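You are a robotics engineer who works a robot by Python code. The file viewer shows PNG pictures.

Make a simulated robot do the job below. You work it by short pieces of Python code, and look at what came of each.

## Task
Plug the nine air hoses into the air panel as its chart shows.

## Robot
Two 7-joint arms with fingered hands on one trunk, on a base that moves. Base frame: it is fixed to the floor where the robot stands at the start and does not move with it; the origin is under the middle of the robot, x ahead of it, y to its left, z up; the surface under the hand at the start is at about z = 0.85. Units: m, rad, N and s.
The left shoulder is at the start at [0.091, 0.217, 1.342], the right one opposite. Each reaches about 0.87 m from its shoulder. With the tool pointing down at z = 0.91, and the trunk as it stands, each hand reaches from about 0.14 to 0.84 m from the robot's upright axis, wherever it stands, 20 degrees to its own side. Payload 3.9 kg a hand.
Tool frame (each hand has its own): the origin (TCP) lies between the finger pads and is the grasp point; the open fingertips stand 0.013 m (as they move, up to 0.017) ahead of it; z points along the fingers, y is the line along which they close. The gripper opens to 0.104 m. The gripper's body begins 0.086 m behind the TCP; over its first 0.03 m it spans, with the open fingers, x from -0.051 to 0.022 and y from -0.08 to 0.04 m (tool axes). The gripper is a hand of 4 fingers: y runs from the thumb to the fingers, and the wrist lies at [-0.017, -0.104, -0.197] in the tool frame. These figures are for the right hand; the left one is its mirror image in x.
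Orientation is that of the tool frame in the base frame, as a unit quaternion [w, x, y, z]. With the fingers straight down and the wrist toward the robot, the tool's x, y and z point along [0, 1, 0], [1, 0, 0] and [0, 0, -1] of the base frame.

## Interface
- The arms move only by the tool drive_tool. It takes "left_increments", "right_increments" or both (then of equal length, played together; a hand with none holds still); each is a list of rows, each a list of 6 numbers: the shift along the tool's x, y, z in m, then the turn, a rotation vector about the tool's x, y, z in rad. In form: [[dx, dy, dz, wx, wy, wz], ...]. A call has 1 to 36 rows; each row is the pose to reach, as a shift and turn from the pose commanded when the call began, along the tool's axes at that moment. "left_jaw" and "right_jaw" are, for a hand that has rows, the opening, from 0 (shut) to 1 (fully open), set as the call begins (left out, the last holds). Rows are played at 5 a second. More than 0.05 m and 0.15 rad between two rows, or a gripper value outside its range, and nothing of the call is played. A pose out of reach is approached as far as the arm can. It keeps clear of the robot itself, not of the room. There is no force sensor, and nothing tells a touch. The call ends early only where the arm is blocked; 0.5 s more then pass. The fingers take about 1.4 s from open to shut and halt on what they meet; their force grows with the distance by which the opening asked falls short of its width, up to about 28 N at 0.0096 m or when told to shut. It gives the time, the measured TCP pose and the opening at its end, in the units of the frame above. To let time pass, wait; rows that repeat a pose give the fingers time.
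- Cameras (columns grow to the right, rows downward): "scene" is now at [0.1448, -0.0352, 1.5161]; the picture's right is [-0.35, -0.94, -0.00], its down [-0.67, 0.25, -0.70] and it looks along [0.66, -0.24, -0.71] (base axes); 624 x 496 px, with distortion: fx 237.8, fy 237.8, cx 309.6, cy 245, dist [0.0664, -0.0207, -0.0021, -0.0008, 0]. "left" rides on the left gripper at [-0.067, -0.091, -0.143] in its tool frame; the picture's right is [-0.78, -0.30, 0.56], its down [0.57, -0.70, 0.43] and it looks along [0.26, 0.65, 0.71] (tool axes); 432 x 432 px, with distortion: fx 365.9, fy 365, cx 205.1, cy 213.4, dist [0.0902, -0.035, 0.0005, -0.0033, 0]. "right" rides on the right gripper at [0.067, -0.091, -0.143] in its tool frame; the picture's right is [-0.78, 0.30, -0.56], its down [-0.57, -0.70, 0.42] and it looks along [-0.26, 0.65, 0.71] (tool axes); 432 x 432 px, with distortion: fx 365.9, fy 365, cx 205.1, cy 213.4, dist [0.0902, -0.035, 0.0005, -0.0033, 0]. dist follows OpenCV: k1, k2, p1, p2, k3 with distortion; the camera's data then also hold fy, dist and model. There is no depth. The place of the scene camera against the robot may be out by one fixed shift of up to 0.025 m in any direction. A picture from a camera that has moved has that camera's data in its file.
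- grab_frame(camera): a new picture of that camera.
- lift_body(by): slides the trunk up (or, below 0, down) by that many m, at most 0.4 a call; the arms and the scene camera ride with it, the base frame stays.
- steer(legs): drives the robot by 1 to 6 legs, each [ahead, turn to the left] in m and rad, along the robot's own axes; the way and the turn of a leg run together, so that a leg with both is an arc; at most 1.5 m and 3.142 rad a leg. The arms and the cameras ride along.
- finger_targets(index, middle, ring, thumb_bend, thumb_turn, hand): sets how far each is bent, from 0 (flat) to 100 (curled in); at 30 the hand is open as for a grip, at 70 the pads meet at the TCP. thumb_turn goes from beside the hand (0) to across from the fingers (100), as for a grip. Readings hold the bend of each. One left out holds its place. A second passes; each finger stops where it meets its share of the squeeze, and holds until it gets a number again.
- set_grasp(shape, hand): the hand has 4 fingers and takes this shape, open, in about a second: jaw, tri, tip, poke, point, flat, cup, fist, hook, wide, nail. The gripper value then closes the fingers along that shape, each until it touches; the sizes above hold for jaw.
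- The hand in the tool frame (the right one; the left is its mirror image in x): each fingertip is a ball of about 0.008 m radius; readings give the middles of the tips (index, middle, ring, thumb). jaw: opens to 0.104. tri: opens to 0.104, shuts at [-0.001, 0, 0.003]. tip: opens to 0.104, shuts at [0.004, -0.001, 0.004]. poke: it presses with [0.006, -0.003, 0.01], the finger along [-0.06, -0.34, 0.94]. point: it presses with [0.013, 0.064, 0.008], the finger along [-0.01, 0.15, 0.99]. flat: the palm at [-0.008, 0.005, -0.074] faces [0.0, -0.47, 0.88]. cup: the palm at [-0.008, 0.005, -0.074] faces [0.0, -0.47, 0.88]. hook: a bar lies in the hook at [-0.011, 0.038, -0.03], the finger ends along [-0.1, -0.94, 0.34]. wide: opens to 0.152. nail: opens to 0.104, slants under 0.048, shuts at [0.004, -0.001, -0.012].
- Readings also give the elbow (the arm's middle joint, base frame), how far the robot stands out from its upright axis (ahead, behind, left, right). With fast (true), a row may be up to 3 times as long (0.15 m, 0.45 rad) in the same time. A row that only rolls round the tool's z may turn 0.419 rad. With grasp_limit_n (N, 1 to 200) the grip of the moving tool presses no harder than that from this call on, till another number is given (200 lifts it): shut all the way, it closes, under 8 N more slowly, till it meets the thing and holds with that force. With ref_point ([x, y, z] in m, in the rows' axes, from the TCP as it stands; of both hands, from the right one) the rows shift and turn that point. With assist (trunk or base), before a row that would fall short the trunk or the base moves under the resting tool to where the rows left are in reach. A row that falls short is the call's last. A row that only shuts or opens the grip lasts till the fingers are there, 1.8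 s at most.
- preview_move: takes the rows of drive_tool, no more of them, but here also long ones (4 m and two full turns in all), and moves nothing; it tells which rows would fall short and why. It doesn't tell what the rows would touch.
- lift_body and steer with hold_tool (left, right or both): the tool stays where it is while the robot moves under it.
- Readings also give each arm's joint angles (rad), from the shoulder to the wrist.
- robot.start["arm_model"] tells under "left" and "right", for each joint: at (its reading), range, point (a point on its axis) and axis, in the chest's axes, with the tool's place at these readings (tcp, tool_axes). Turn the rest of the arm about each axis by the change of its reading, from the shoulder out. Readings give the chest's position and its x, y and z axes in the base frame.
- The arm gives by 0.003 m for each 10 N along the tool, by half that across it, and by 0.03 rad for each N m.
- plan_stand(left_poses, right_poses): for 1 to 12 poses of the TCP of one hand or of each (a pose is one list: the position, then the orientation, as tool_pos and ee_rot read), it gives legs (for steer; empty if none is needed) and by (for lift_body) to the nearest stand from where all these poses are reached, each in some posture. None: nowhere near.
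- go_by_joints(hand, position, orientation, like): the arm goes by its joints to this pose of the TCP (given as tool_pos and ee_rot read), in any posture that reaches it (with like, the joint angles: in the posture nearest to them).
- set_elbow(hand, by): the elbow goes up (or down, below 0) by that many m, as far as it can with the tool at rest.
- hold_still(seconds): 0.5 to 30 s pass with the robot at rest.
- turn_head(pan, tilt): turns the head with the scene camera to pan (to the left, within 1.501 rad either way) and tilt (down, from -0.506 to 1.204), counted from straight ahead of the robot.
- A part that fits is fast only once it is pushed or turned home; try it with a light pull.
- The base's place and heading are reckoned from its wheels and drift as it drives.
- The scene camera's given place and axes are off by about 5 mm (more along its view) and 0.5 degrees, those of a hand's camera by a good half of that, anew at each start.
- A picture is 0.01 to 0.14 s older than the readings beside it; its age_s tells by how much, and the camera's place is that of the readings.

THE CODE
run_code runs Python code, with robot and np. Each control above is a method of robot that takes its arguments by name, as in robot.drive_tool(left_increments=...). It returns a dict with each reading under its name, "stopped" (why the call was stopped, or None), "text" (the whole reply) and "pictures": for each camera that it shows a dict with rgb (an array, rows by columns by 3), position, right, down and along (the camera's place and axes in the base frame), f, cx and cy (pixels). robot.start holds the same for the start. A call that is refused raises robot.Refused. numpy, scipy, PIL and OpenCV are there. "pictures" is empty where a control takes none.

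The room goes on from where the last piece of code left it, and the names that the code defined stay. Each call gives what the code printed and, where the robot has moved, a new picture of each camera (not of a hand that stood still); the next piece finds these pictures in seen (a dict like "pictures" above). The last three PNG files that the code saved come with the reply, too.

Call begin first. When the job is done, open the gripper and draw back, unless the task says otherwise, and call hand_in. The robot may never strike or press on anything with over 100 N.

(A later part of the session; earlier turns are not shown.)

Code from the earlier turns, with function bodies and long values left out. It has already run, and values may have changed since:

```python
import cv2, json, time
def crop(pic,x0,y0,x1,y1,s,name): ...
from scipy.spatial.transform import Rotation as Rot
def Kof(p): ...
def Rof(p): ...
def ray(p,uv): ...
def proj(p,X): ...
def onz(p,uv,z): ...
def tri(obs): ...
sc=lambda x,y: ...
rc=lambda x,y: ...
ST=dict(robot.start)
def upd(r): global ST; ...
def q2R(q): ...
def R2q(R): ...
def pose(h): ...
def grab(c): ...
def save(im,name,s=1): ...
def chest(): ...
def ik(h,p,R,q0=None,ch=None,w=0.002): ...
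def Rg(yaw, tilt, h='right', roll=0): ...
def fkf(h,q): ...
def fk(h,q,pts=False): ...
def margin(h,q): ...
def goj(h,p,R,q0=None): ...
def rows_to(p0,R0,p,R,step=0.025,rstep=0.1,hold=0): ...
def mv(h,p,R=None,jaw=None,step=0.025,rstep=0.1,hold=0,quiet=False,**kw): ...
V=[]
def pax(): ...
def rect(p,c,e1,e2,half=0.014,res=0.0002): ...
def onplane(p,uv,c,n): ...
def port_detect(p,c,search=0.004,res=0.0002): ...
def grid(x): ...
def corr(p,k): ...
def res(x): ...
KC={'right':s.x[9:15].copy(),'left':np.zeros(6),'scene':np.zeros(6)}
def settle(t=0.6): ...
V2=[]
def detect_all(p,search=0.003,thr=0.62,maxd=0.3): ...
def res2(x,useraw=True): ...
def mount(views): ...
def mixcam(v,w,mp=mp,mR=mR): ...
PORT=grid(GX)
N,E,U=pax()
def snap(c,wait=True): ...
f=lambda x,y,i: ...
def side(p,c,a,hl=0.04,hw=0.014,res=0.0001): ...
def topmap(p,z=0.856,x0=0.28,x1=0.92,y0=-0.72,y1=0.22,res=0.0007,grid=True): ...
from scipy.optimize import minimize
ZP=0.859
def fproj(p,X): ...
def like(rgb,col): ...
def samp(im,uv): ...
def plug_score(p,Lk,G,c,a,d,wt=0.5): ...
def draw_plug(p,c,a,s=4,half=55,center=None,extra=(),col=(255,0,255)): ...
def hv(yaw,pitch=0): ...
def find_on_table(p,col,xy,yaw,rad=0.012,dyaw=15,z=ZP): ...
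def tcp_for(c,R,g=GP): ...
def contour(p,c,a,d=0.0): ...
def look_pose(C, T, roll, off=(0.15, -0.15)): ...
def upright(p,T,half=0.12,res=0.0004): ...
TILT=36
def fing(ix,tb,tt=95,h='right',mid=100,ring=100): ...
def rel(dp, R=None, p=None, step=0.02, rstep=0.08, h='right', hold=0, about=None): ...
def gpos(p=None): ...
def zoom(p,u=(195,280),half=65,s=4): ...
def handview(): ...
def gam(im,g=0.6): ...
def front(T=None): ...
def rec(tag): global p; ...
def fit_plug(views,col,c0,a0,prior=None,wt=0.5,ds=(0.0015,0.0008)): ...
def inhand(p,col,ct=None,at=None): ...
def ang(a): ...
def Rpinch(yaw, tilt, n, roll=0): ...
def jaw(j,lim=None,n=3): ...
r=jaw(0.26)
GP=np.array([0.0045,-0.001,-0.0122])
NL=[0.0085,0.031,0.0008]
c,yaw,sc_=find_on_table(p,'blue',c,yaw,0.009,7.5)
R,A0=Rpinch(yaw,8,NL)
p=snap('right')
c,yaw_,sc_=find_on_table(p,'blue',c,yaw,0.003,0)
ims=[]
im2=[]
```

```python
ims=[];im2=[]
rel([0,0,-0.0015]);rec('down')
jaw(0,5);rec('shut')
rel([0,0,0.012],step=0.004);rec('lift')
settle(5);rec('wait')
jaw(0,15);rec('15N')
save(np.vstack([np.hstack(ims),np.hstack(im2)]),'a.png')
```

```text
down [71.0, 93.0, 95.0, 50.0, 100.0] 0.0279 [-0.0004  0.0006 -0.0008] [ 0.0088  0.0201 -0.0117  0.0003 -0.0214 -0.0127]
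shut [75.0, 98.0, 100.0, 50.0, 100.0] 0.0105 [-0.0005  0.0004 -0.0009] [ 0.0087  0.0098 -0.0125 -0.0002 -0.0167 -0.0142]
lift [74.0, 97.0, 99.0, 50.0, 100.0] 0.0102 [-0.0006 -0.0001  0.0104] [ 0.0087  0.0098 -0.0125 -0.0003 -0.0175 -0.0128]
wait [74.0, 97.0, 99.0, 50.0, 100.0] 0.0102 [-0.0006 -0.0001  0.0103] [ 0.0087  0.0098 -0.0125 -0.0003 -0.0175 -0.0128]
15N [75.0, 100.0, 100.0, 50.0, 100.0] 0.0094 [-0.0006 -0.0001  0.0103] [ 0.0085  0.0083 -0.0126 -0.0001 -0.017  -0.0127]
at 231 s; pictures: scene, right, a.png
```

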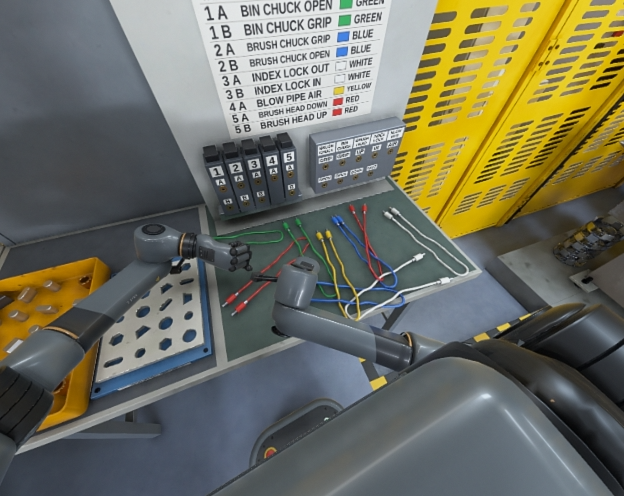

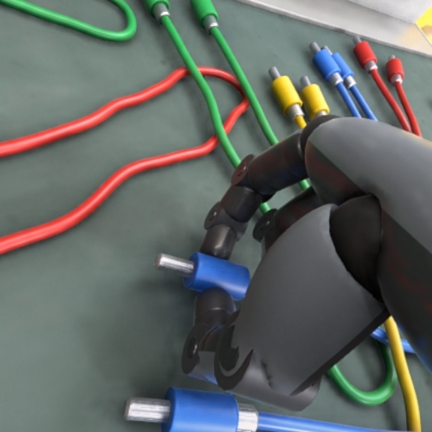

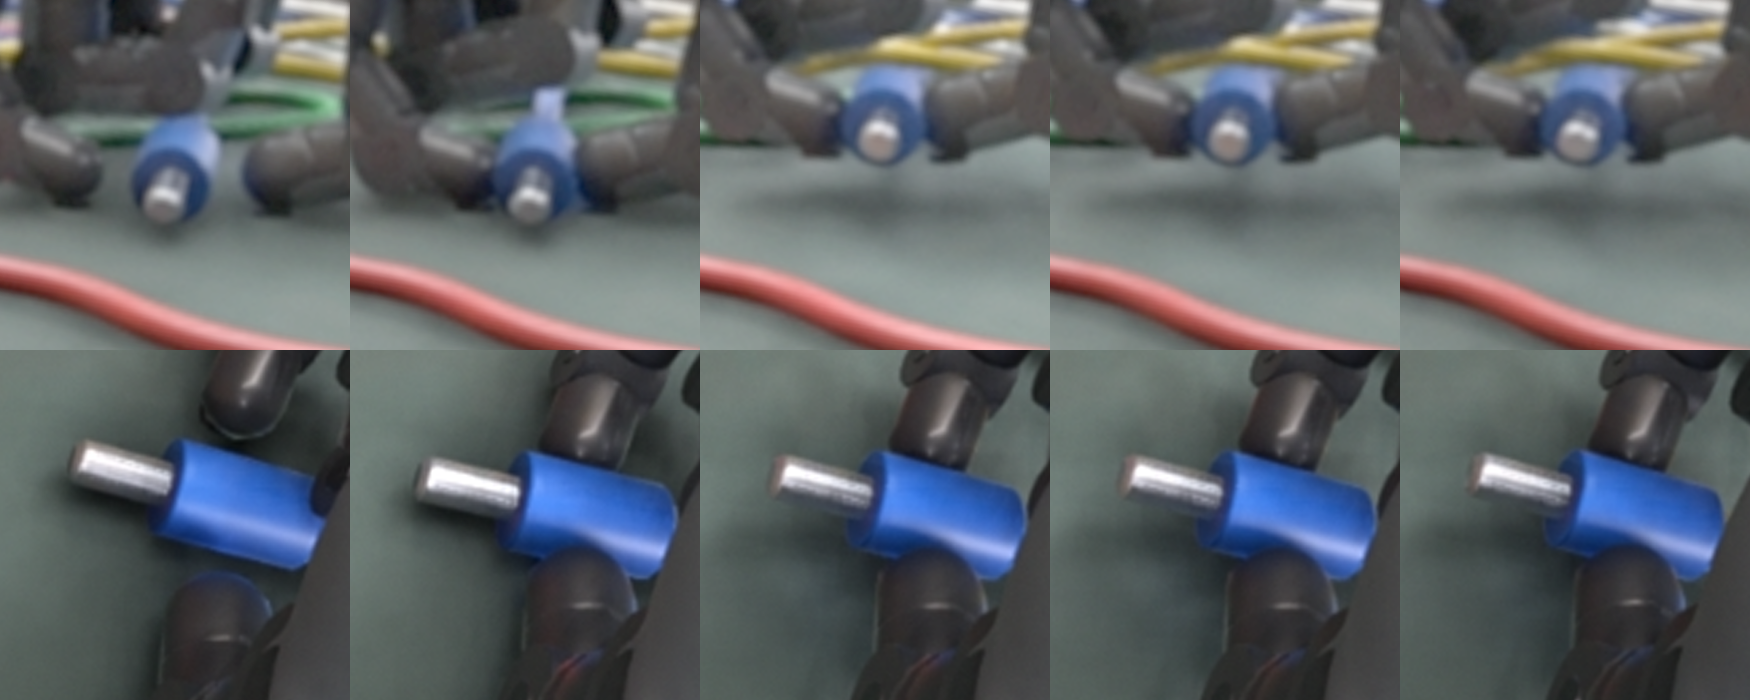

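```python
def pc(X):
    d=np.array(X)-PORT['1B'];return np.round([d@N,d@E,X[2]],4)
W=[corr(mixcam(v,0.5),KC['right']) for v in V2]
im=rect(W[4],PORT['c2t'],E,-U,0.12,0.0004).copy()
im2_=rect(W[8],PORT['3A'],E,-U,0.12,0.0004).copy()
for i_ in(im,im2_):
    for k in range(0,13): cv2.line(i_,(0,300-k*25),(20,300-k*25),(255,0,255),1);cv2.putText(i_,'%.2f'%(PORT['3A'][2]+k*.01),(22,304-k*25),0,0.4,(255,0,255),1)
save(np.hstack([im,im2_]),'a.png')
save(np.hstack([W[10]['rgb'],W[11]['rgb']]),'b.png',2)
save(np.hstack([W[8]['rgb'],corr(V[5],KC['right'])['rgb']]),'c.png',2)
```

```text
at 231 s; pictures: a.png, b.png, c.png
```

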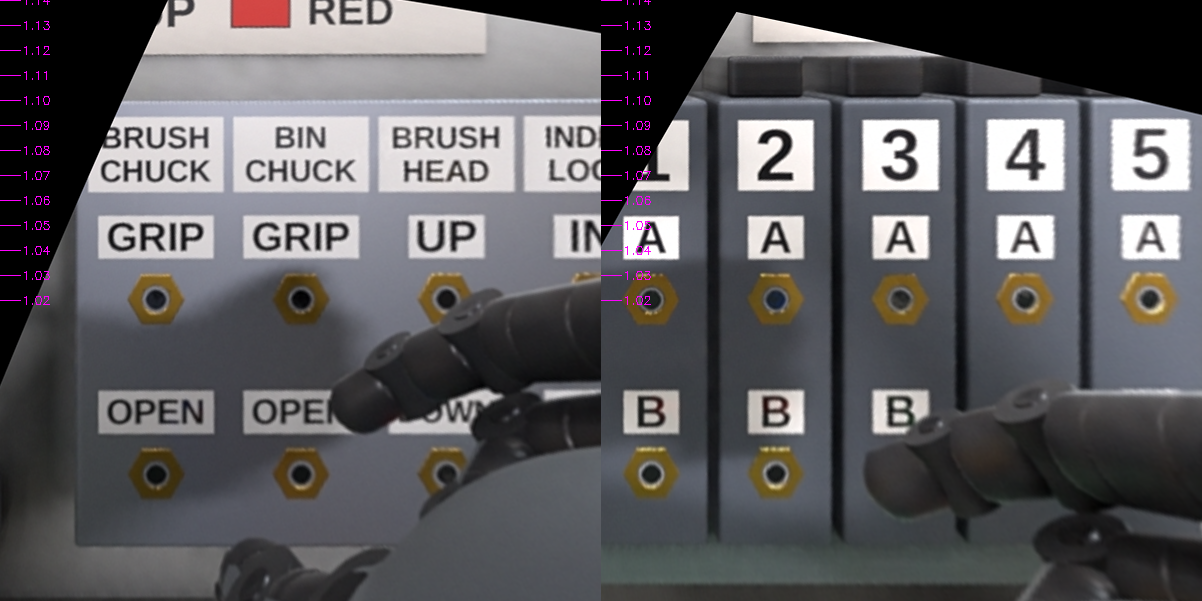

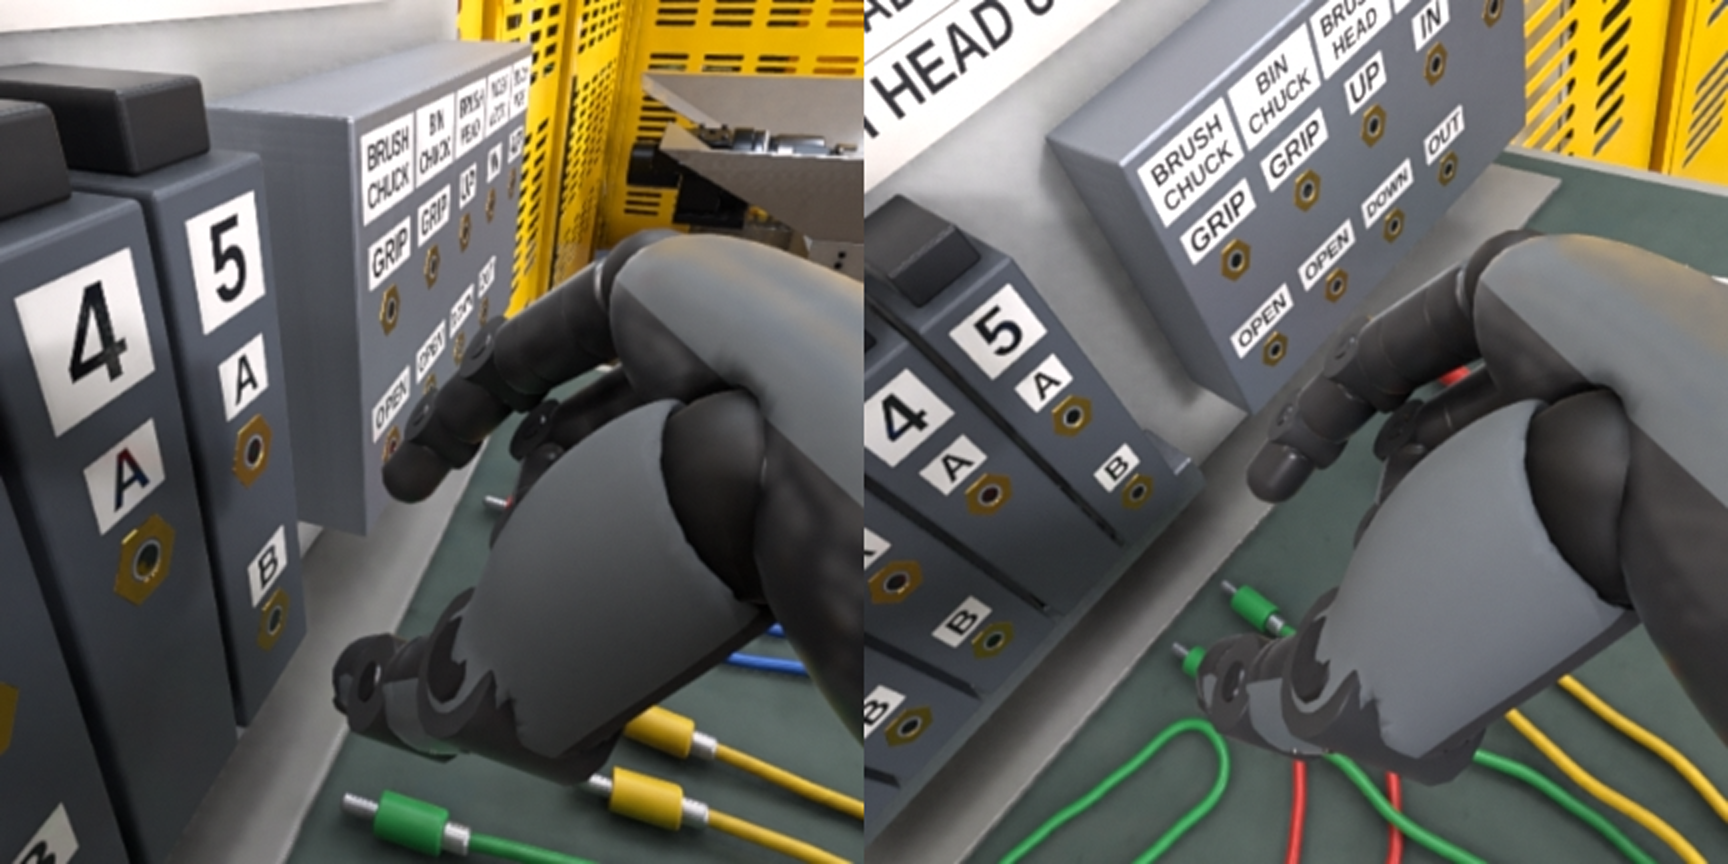

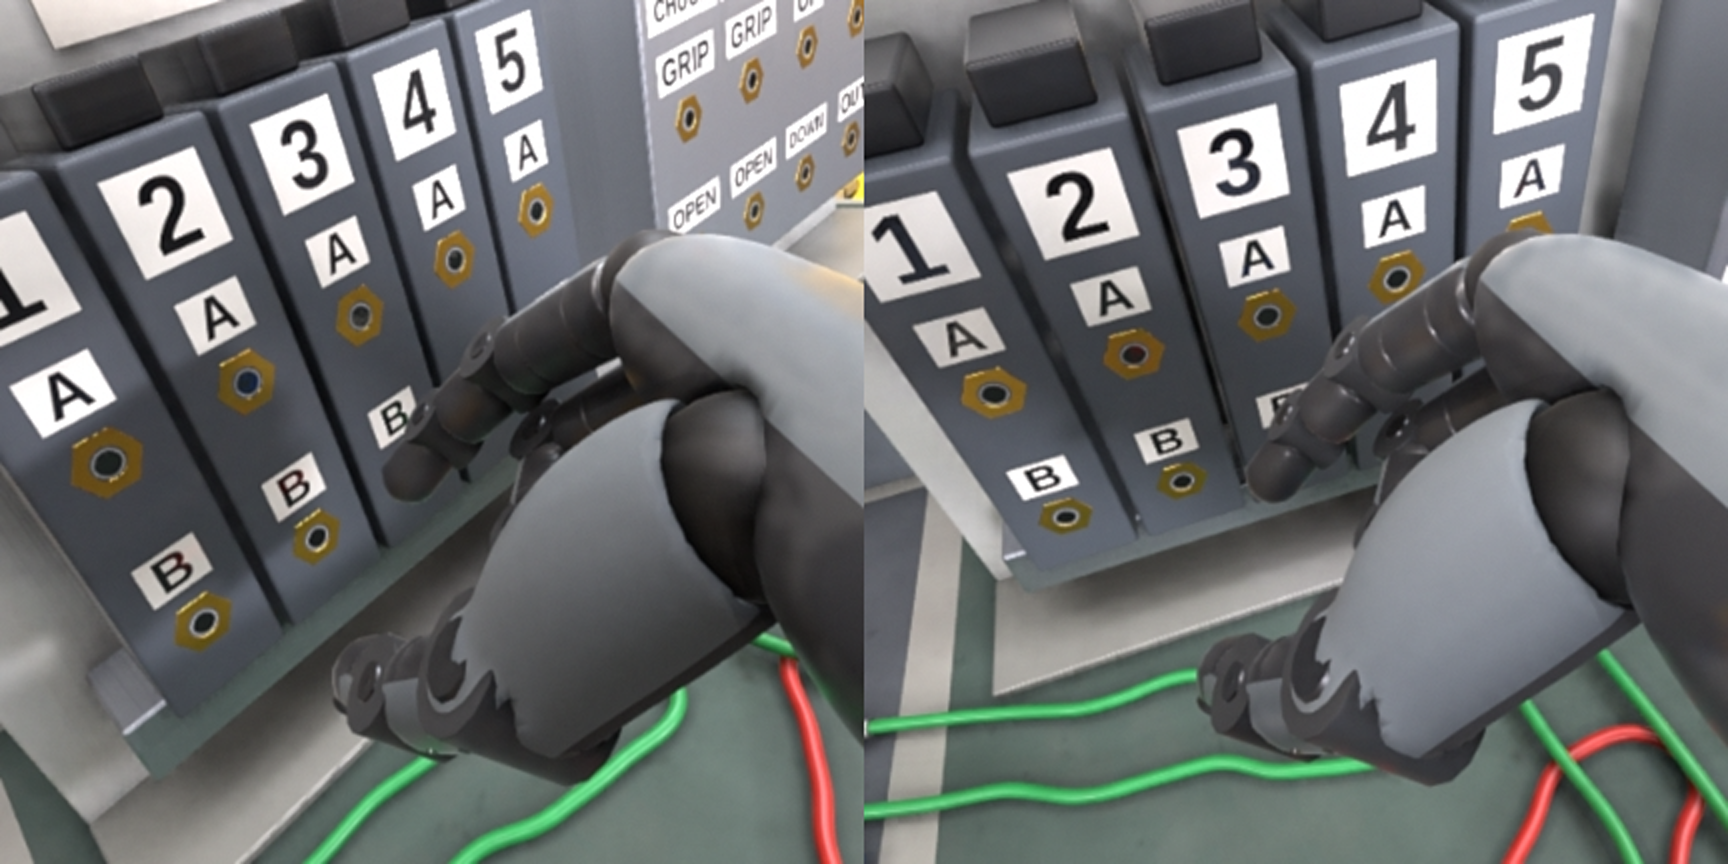

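```python
def inhand(p,col,ct=None,at=None,ds=(0.0015,0.0008)):
    tips=p['tips'];ti,th=tips[0],tips[3];n=(ti-th)/np.linalg.norm(ti-th);m=(ti+th)/2+n*0.0005
    tp,tR=p['tp'],p['tR']
    ct=m if ct is None else ct; at=A0 if at is None else at
    def prior(c,a):
        cl=tR.T@(c-tp);al=tR.T@a
        return 0.02*((((cl-m)-((cl-m)@al)*al)@n/0.001)**2+0.3*((al-A0)@n/0.1)**2)
    c,a,sc_=fit_plug([p],col,tp+tR@ct,tR@at,prior,ds=ds)
    return tR.T@(c-tp),tR.T@a,sc_
def tp_ang(at): return np.round(np.degrees([np.arctan2(at[2],at[0]),np.arcsin(at[1])]),1)
ims=[];ct=at=None
for k in range(4):
    if k: rel([0.004,0.007,0.015],step=0.006)
    p=snap('right');ct,at,sc_=inhand(p,'blue',ct,at);print(ct,tp_ang(at),ang(p['tR']@at),round(sc_,2),p['tips'][[0,3]].ravel(),ST['right_gripper_width'])
    cw,aw=p['tp']+p['tR']@ct,p['tR']@at
    pL=snap('left',False)
    ims.append(np.vstack([draw_plug(p,cw,aw,half=50,center=(200,275)),draw_plug(pL,cw,aw,s=8,half=25)]))
    if sc_<0.5: break
save(np.hstack(ims),'a.png')
```

```text
[ 0.0046 -0.0036 -0.0137] [  0.6 -18.5] [61.5  7.1] 0.69 [ 0.0085  0.0083 -0.0126 -0.0001 -0.017  -0.0127] 0.0094
[ 0.0045 -0.0037 -0.0137] [  0.9 -18.9] [62.   6.9] 0.67 [ 0.0085  0.0083 -0.0126  0.0009 -0.0174 -0.0132] 0.0094
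[ 0.0045 -0.0036 -0.0133] [ -3.3 -17.4] [60.5 10.8] 0.63 [ 0.0085  0.0083 -0.0126  0.0009 -0.0174 -0.0132] 0.0094
[ 0.0045 -0.0036 -0.0134] [ -6.2 -17.6] [60.9 13.6] 0.66 [ 0.0085  0.0083 -0.0126  0.0009 -0.0174 -0.0132] 0.0094
at 237 s; pictures: scene, right, a.png
```

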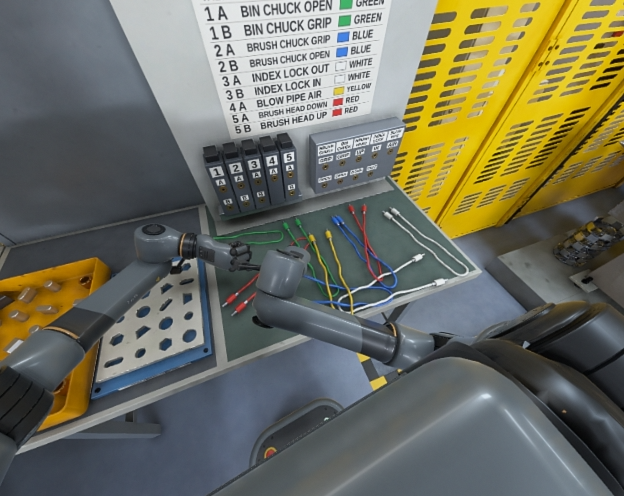

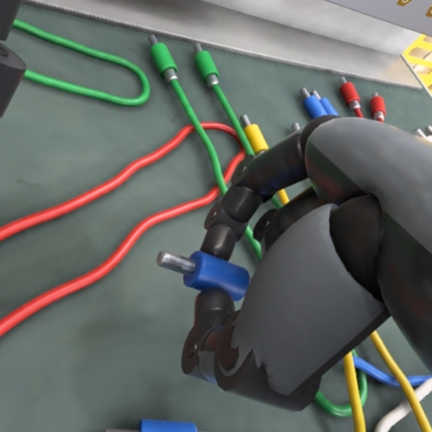

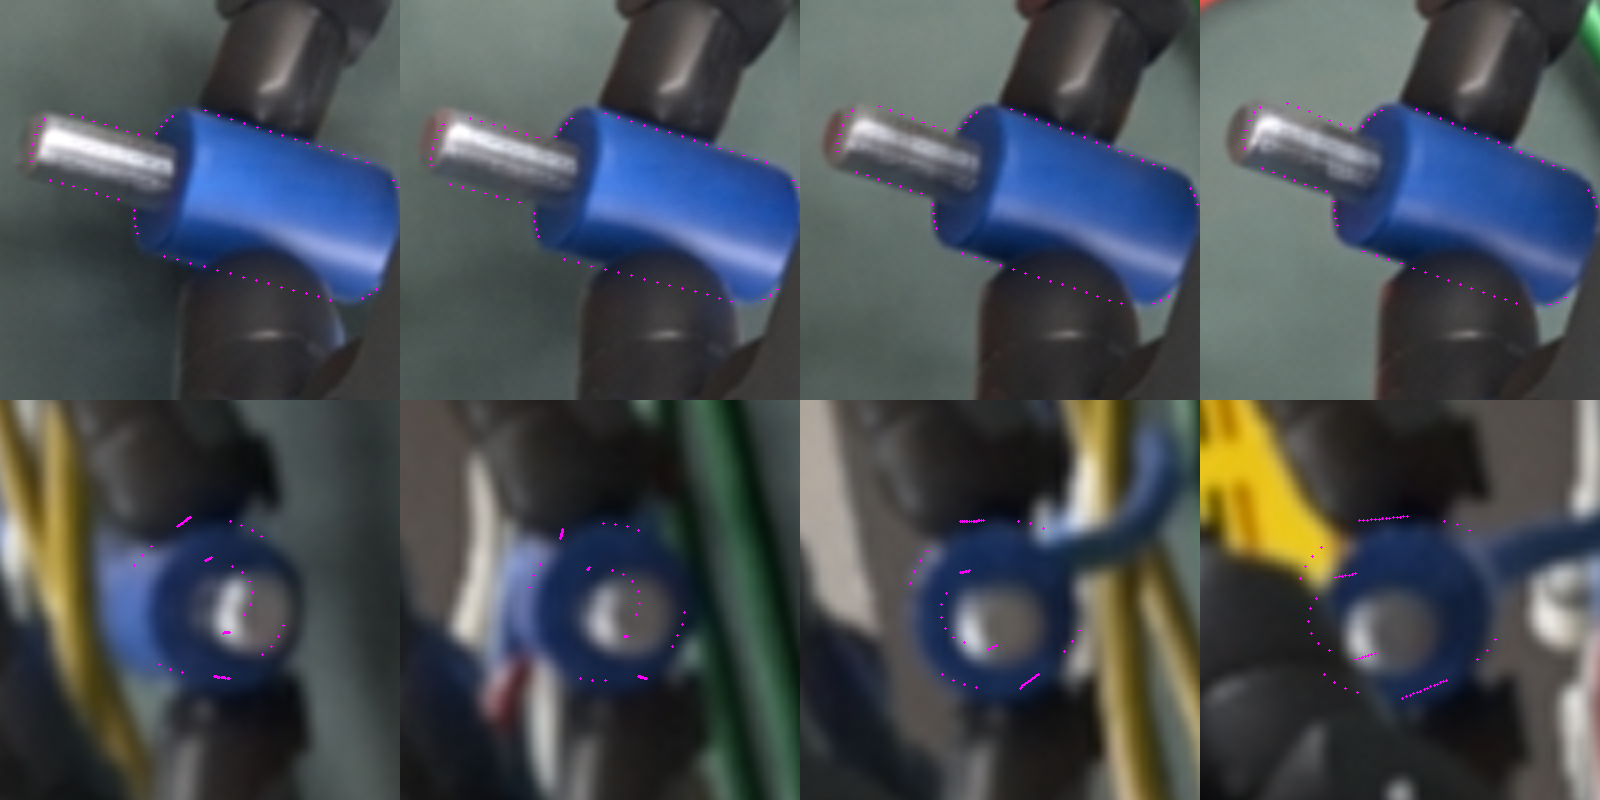

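```python
ims=[]
def chk(tag,col='blue',show=True):
    global p,ct,at
    p=snap('right');ct,at,sc_=inhand(p,col,ct,at);print(tag,ST['t'],ct,tp_ang(at),ang(p['tR']@at),round(sc_,2),p['tips'][[0,3]].ravel(),ST['right_gripper_width'])
    if show: ims.append(draw_plug(p,p['tp']+p['tR']@ct,p['tR']@at,half=50,s=3,center=(200,275)))
    return sc_
settle(5);chk('wait')
jaw(0,200);chk('full')
settle(5);chk('wait')
rel([0,0,0.02],step=0.006);chk('up')
rel([0,0,0.02],step=0.006);chk('up')
save(np.hstack(ims),'a.png')
pl,Rl=look_pose([0.70,0.22,0.97],gpos()+[0,0,-0.02],100);mv('left',pl,Rl)
pL=snap('left');save(gam(upright(pL,gpos()+[-0.03,-0.05,-0.03],0.16,0.0004)),'b.png')
```

```text
wait 242.4 [ 0.0041 -0.0031 -0.0126] [ -8.3 -17.4] [60.9 15.6] 0.73 [ 0.0085  0.0083 -0.0126  0.0007 -0.0163 -0.0134] 0.0089
full 243.9 [ 0.0037 -0.0031 -0.0131] [ -8.9 -20.2] [63.8 15.9] 0.66 [ 0.0085  0.0083 -0.0126 -0.0012 -0.0161 -0.0139] 0.0079
wait 251.2 [ 0.004  -0.0031 -0.013 ] [-10.1 -18.6] [62.3 17.1] 0.7 [ 0.0085  0.0083 -0.0126  0.0003 -0.0165 -0.0125] 0.008
up 253.2 [ 0.0042 -0.0033 -0.0129] [-12.8 -18.6] [62.4 19.8] 0.66 [ 0.0085  0.0083 -0.0126  0.0003 -0.0165 -0.0125] 0.008
up 256.0 [ 0.0037 -0.0026 -0.0126] [-12.7 -19.6] [63.6 19.5] 0.62 [ 0.0074  0.0077 -0.0117  0.0001 -0.0145 -0.0138] 0.0074
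at 260 s; pictures: scene, right, left, a.png, b.png
```

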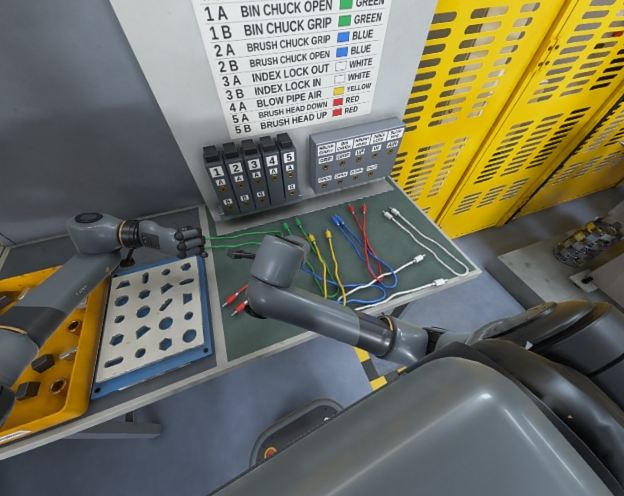

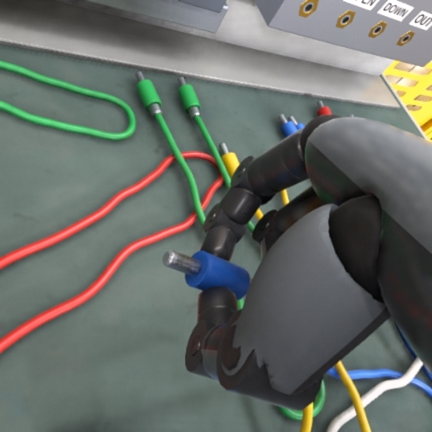

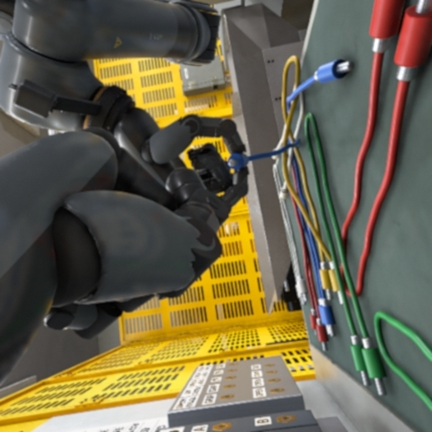

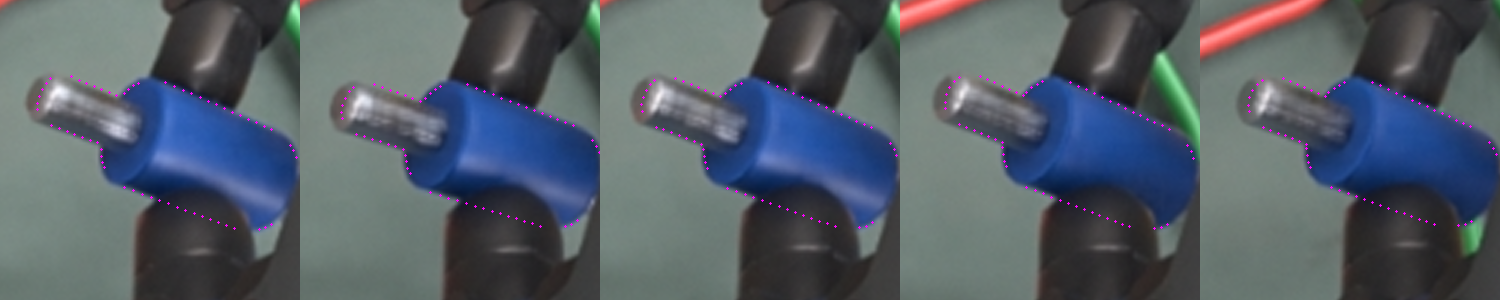

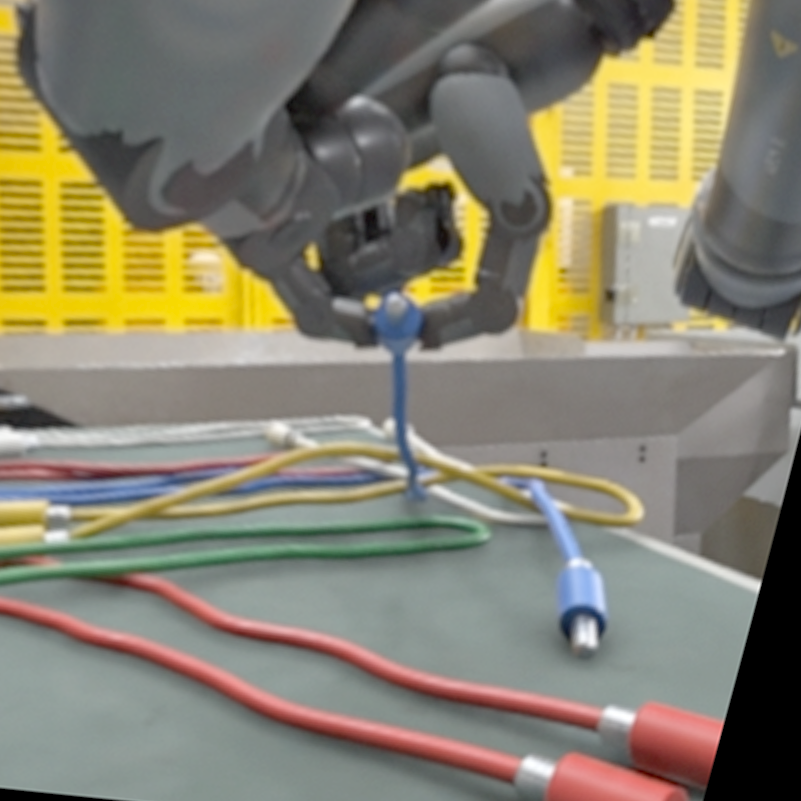

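```python
def turn_about_pinch(deg,rstep=0.08):
    p0,R0=pose('right');n=np.array(NL)/np.linalg.norm(NL)
    rel([0,0,0],R0@Rot.from_rotvec(n*np.radians(deg)).as_matrix(),about=GP,rstep=rstep)
ims=[]
GP=np.array([0.004,-0.003,-0.013])
turn_about_pinch(15);chk('t+15');print(ang(p['tR']@np.array([1,0,0])))
turn_about_pinch(15);chk('t+30');print(ang(p['tR']@np.array([1,0,0])))
settle(5);chk('wait')
turn_about_pinch(15);chk('t+45');print(ang(p['tR']@np.array([1,0,0])),ST['right_joint angles'],ST['right_elbow'])
settle(5);chk('wait')
save(np.hstack(ims),'a.png')
pL=snap('left');save(gam(upright(pL,gpos()+[-0.03,-0.05,-0.03],0.12,0.0004)),'b.png')
```

```text
t+15 262.3 [ 0.0046 -0.0038 -0.0141] [-13.1 -18.9] [63.6 34.9] 0.63 [ 0.0074  0.0077 -0.0117  0.     -0.0163 -0.0135] 0.0073
[41.8 22.1]
t+30 266.5 [ 0.0048 -0.0038 -0.0143] [-11.3 -18.9] [64.5 47.9] 0.71 [ 0.0074  0.0077 -0.0117  0.     -0.0163 -0.0135] 0.0073
[39.3 36.2]
wait 272.1 [ 0.0043 -0.0026 -0.0129] [ -9.8 -18.2] [63.2 46.6] 0.72 [ 0.0087  0.0091 -0.0124 -0.0006 -0.0154 -0.0137] 0.0074
t+45 274.0 [ 0.0043 -0.0027 -0.0129] [ -9.1 -17.8] [64.3 61.4] 0.7 [ 0.0087  0.0091 -0.0124 -0.0006 -0.0154 -0.0137] 0.0074
[33.8 50.7] [-0.372, 0.44, -0.515, 2.328, -0.166, -0.92, 1.759] [0.0447, -0.2828, 1.0046]
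wait 279.6 [ 0.0041 -0.002  -0.0124] [ -8.9 -18.5] [65.8 61.2] 0.73 [ 0.0087  0.0091 -0.0124  0.0007 -0.0145 -0.0129] 0.0071
at 280 s; pictures: scene, right, a.png, b.png
```

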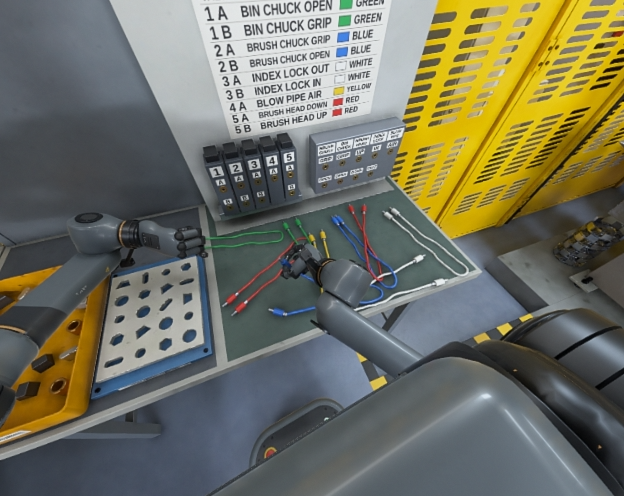

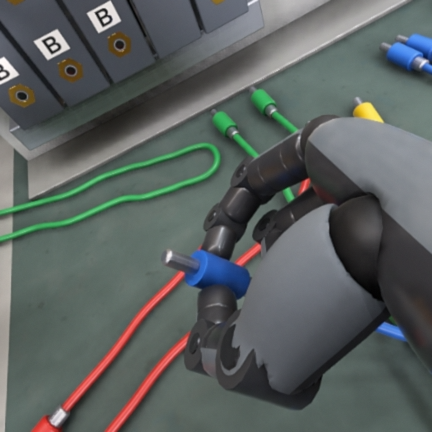

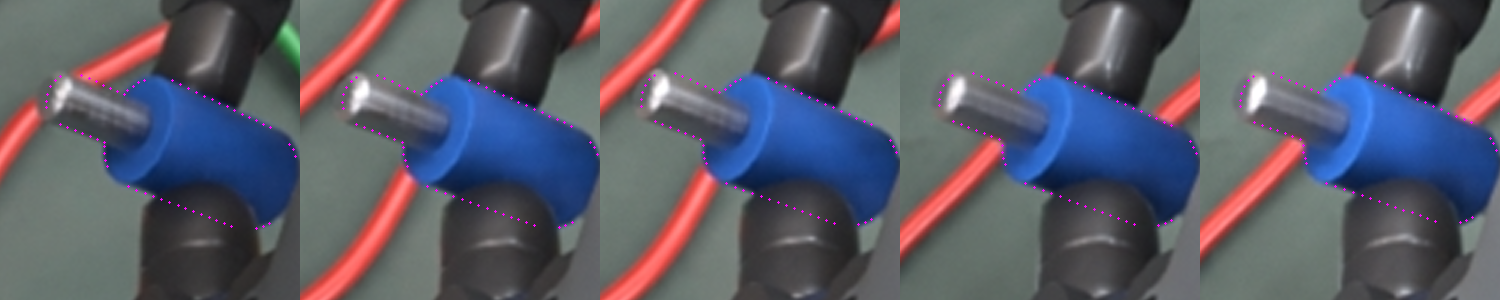

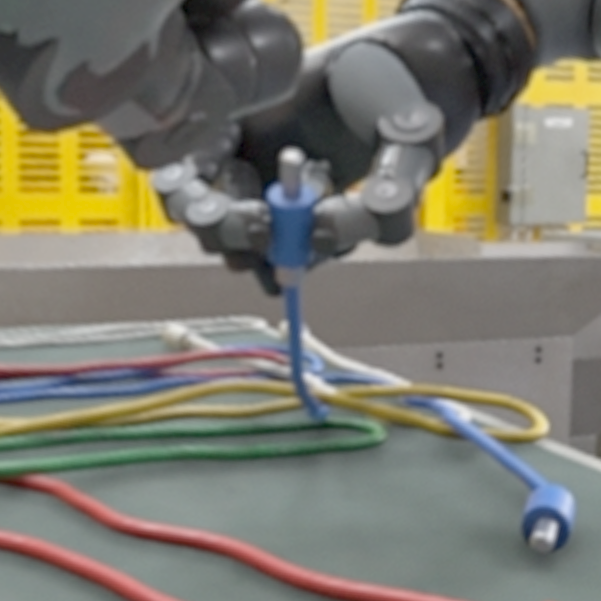

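```python
ims=[]
jaw(0,6);chk('6N')
settle(3);chk('wait')
jaw(0,3);chk('3N')
settle(3);chk('wait')
save(np.hstack(ims),'a.png')
pL=snap('left');save(gam(upright(pL,gpos()+[-0.03,-0.05,-0.03],0.12,0.0004)),'b.png')
```

```text
6N 282.0 [ 0.005  -0.0032 -0.0124] [ -7.5 -13.9] [56.2 60.2] 0.76 [ 0.0077  0.0105 -0.0104  0.0008 -0.0177 -0.0129] 0.0082
wait 285.6 [ 0.0046 -0.0031 -0.0122] [ -6.7 -14.5] [57.4 59.4] 0.73 [ 0.0077  0.0105 -0.0104  0.0008 -0.0177 -0.0129] 0.0081
3N 287.3 [ 0.0042 -0.0029 -0.0119] [ -7.1 -16. ] [60.5 59.7] 0.72 [ 0.0077  0.0105 -0.0104 -0.0001 -0.0172 -0.0127] 0.0089
wait 290.9 [ 0.0041 -0.0029 -0.0119] [ -6.  -15.4] [59.1 58.7] 0.71 [ 0.0077  0.0105 -0.0104 -0.0001 -0.0172 -0.0127] 0.0085
at 291 s; pictures: scene, a.png, b.png
```

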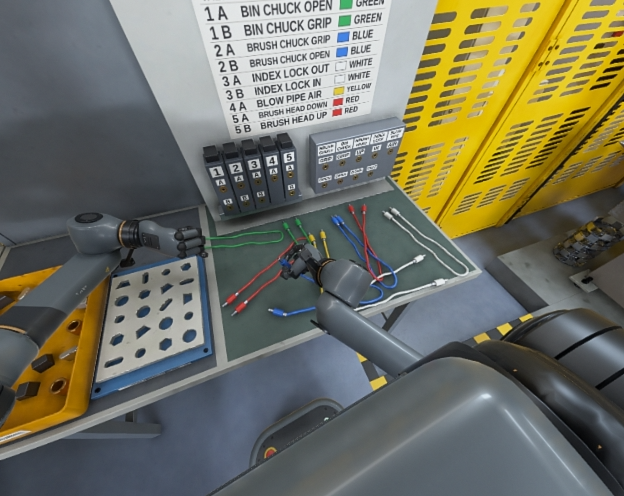

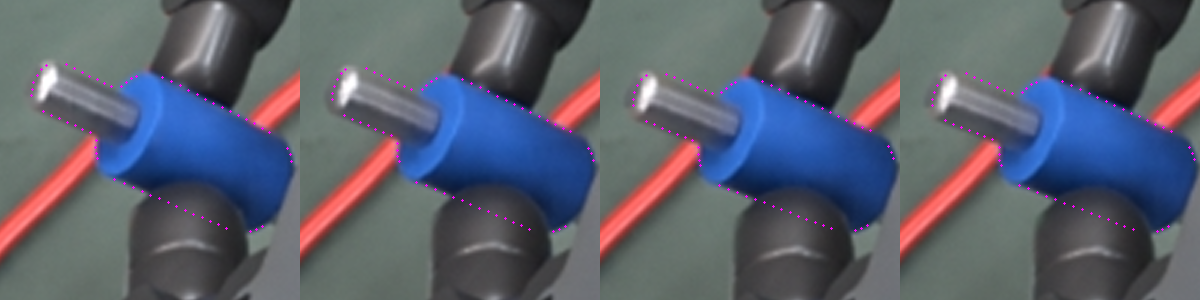

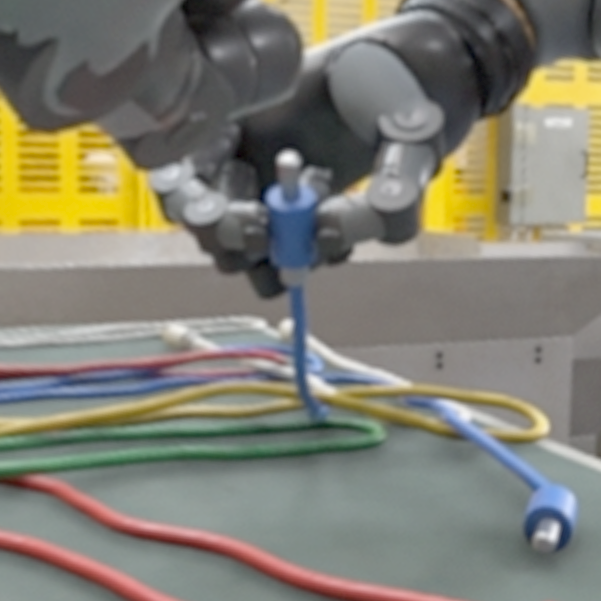

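```python
jaw(0,200)
ims=[]
turn_about_pinch(-45);chk('back')
def Rto(R0,at,aw):
    a=R0@at;ax=np.cross(a,aw);s_=np.linalg.norm(ax)
    return Rot.from_rotvec(ax/s_*np.arctan2(s_,a@aw)).as_matrix()@R0 if s_>1e-9 else R0
R=Rto(p['tR'],at,hv(62,5))
rel(np.array([0.55,-0.085,0.875])-gpos(p),R,p,about=GP,step=0.012);chk('low')
R=Rto(p['tR'],at,hv(62,1))
rel([0,0,ZP+0.001-(p['tp']+p['tR']@ct)[2]],R,p,about=GP,step=0.005)
c=p['tp']+p['tR']@ct;c[2]=ZP;yaw=62
jaw(0.26)
rel([0,0,0.03])
R,A0=Rpinch(yaw,25,NL)
p=snap('right');rel(c-0.025*hv(yaw)+[0,0,0.035]-gpos(p),R,p,about=GP)
p=snap('right');c,yaw,sc_=find_on_table(p,'blue',c,yaw,0.012,15);print(c,yaw,sc_)
ims.append(draw_plug(p,c,hv(yaw),half=50,s=3));save(np.hstack(ims),'a.png')
pl,Rl=look_pose([0.76,0.12,0.94],c+[0,0,0.01],100);print(pl)
```

```text
back 295.6 [ 0.004  -0.0026 -0.013 ] [-12.1 -20.7] [64.6 18.8] 0.62 [ 0.0076  0.0087 -0.0118  0.0004 -0.0155 -0.0131] 0.007
low 299.0 [ 0.0047 -0.0028 -0.012 ] [ -9.3 -13. ] [54.2  3.1] 0.53 [ 0.0083  0.0098 -0.0114  0.002  -0.017  -0.0128] 0.0078
[ 0.5545 -0.0877  0.859 ] 56.310590347057165 1.0192255973815918
[ 0.6786 -0.0426  0.934 ]
at 306 s; pictures: scene, right, a.png
```

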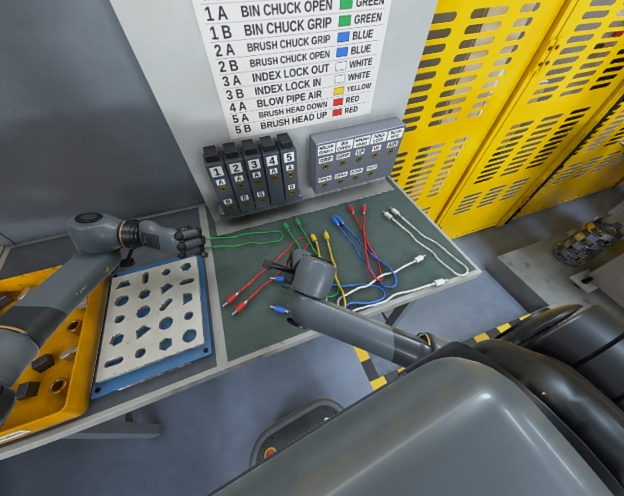

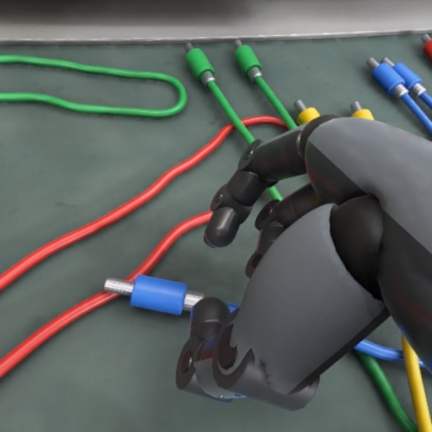

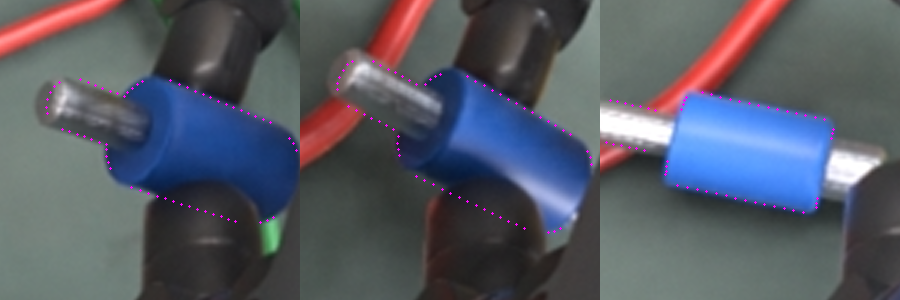

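```python
pl,Rl=look_pose([0.74,0.16,0.935],c+[0,0,0.01],100);mv('left',pl,Rl)
GP=np.array([0.0045,-0.002,-0.0125])
R,A0=Rpinch(yaw,25,NL)
p=snap('right');rel(c+[0,0,0.014]-gpos(p),R,p,about=GP)
p=snap('right');c,yaw_,sc_=find_on_table(p,'blue',c,yaw,0.003,0);print(c,yaw_,sc_)
rel(c+[0,0,-0.001]-gpos(p),None,p,step=0.004)
ims=[];im2=[];rec('down')
jaw(0,5);rec('shut')
jaw(0,200);rec('full')
rel([0,0,0.012],step=0.004);rec('lift')
save(np.vstack([np.hstack(ims),np.hstack(im2)]),'a.png')
ims=[];ct=at=None
chk('lift');settle(6);chk('wait');save(np.hstack(ims),'b.png')
```

```text
mv err [-0.0023  0.01    0.0097] 0.038 ['left hand out of reach, approached as far as the arm can: row 4 (row 4: the arm is stretched; short by 0.015 m and 0.035 rad)', "left joints allow a turn about the tool's z of: [5.76, 0.0]", 'trunk travel left (down, up): [-0.715, 0.225]']
[ 0.5539 -0.0881  0.859 ] 56.035585421940226 0.869234561920166
down [71.0, 93.0, 95.0, 50.0, 100.0] 0.0269 [ 0.0007 -0.0005  0.0016] [ 0.0094  0.02   -0.0123  0.0001 -0.022  -0.0136]
shut [75.0, 100.0, 100.0, 50.0, 100.0] 0.0112 [-0.      0.0019 -0.0007] [ 0.0079  0.0102 -0.0121  0.001  -0.0165 -0.0143]
full [76.0, 100.0, 100.0, 50.0, 100.0] 0.0078 [-0.0004  0.0028  0.0008] [ 0.0084  0.0072 -0.0134 -0.001  -0.0162 -0.014 ]
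lift [75.0, 100.0, 100.0, 50.0, 100.0] 0.0058 [0.0003 0.0011 0.0105] [ 0.0086  0.0077 -0.0125 -0.0015 -0.018  -0.0128]
lift 318.2 [ 0.0039 -0.0041 -0.0148] [ 35.  -12.7] [55.4 -8.5] 0.84 [ 0.0086  0.0077 -0.0125 -0.0015 -0.018  -0.0128] 0.0058
wait 324.8 [ 0.004  -0.0041 -0.0149] [ 35.  -12.7] [55.4 -8.5] 0.85 [ 0.0086  0.0077 -0.0125 -0.0015 -0.018  -0.0128] 0.0058
at 325 s; pictures: scene, right, left, a.png, b.png
```

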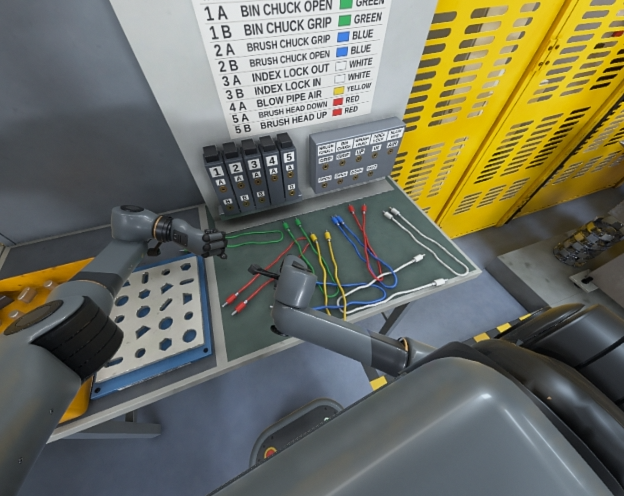

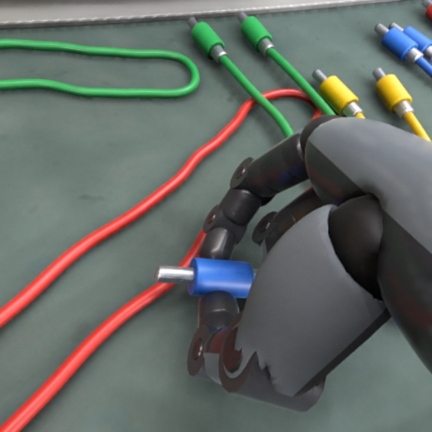

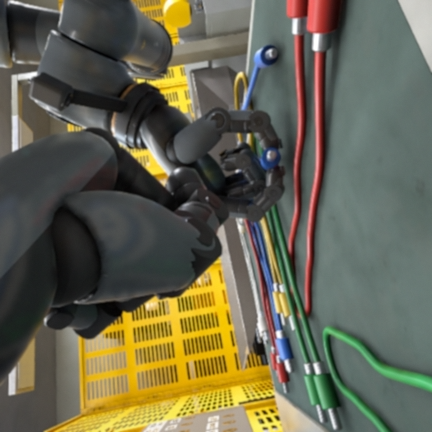

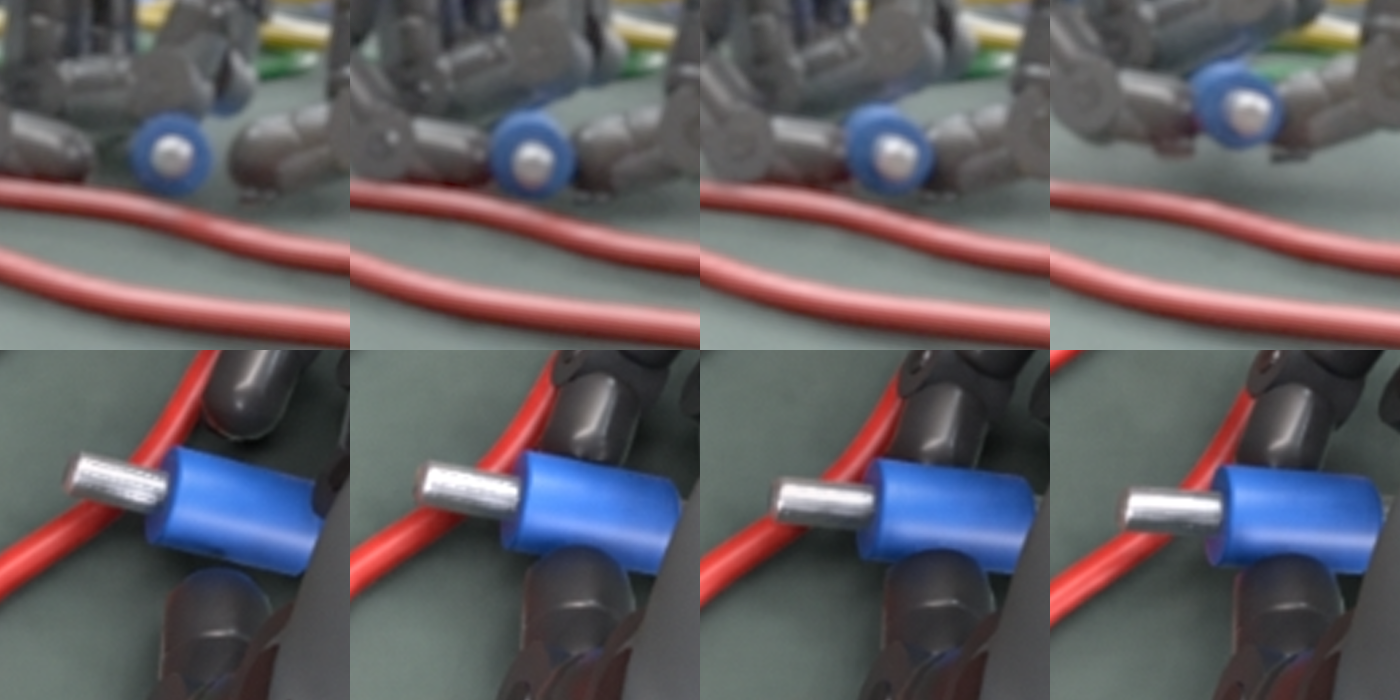

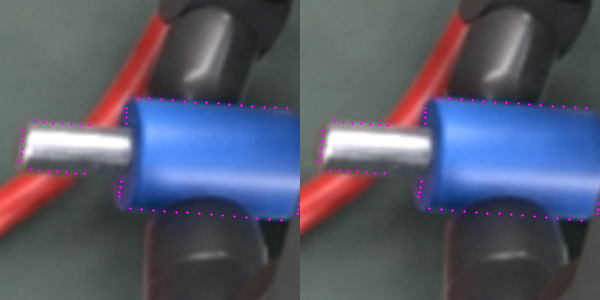

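```python
ims=[];im2=[]
for k in range(3):
    rel([0.01,0.0,0.027],step=0.008);s_=chk('up');im2.append(cv2.resize(front(gpos(p)),(300,300)))
    if s_<0.5:break
settle(8);chk('wait');im2.append(cv2.resize(front(gpos(p)),(300,300)))
save(np.vstack([np.hstack(ims),np.hstack(im2)]),'a.png')
```

```text
up 326.7 [ 0.003  -0.0028 -0.014 ] [ 36.1 -10.6] [53.4 -9.7] 0.79 [ 0.0081  0.0084 -0.0108 -0.0018 -0.0161 -0.0134] 0.0057
up 330.6 [ 0.0029 -0.0024 -0.014 ] [37.7 -8.5] [ 51.5 -11.6] 0.76 [ 0.0081  0.0084 -0.0108 -0.0018 -0.0161 -0.0134] 0.0057
up 332.5 [ 0.0038 -0.0034 -0.0153] [ 33.8 -10.5] [53.  -7.5] 0.74 [ 0.0081  0.0084 -0.0108 -0.0018 -0.0161 -0.0134] 0.0057
wait 341.1 [ 0.0032 -0.0032 -0.0154] [ 33.8 -10.1] [52.6 -7.5] 0.72 [ 0.0077  0.0078 -0.0123 -0.0018 -0.0161 -0.0134] 0.0058
at 341 s; pictures: scene, right, a.png
```

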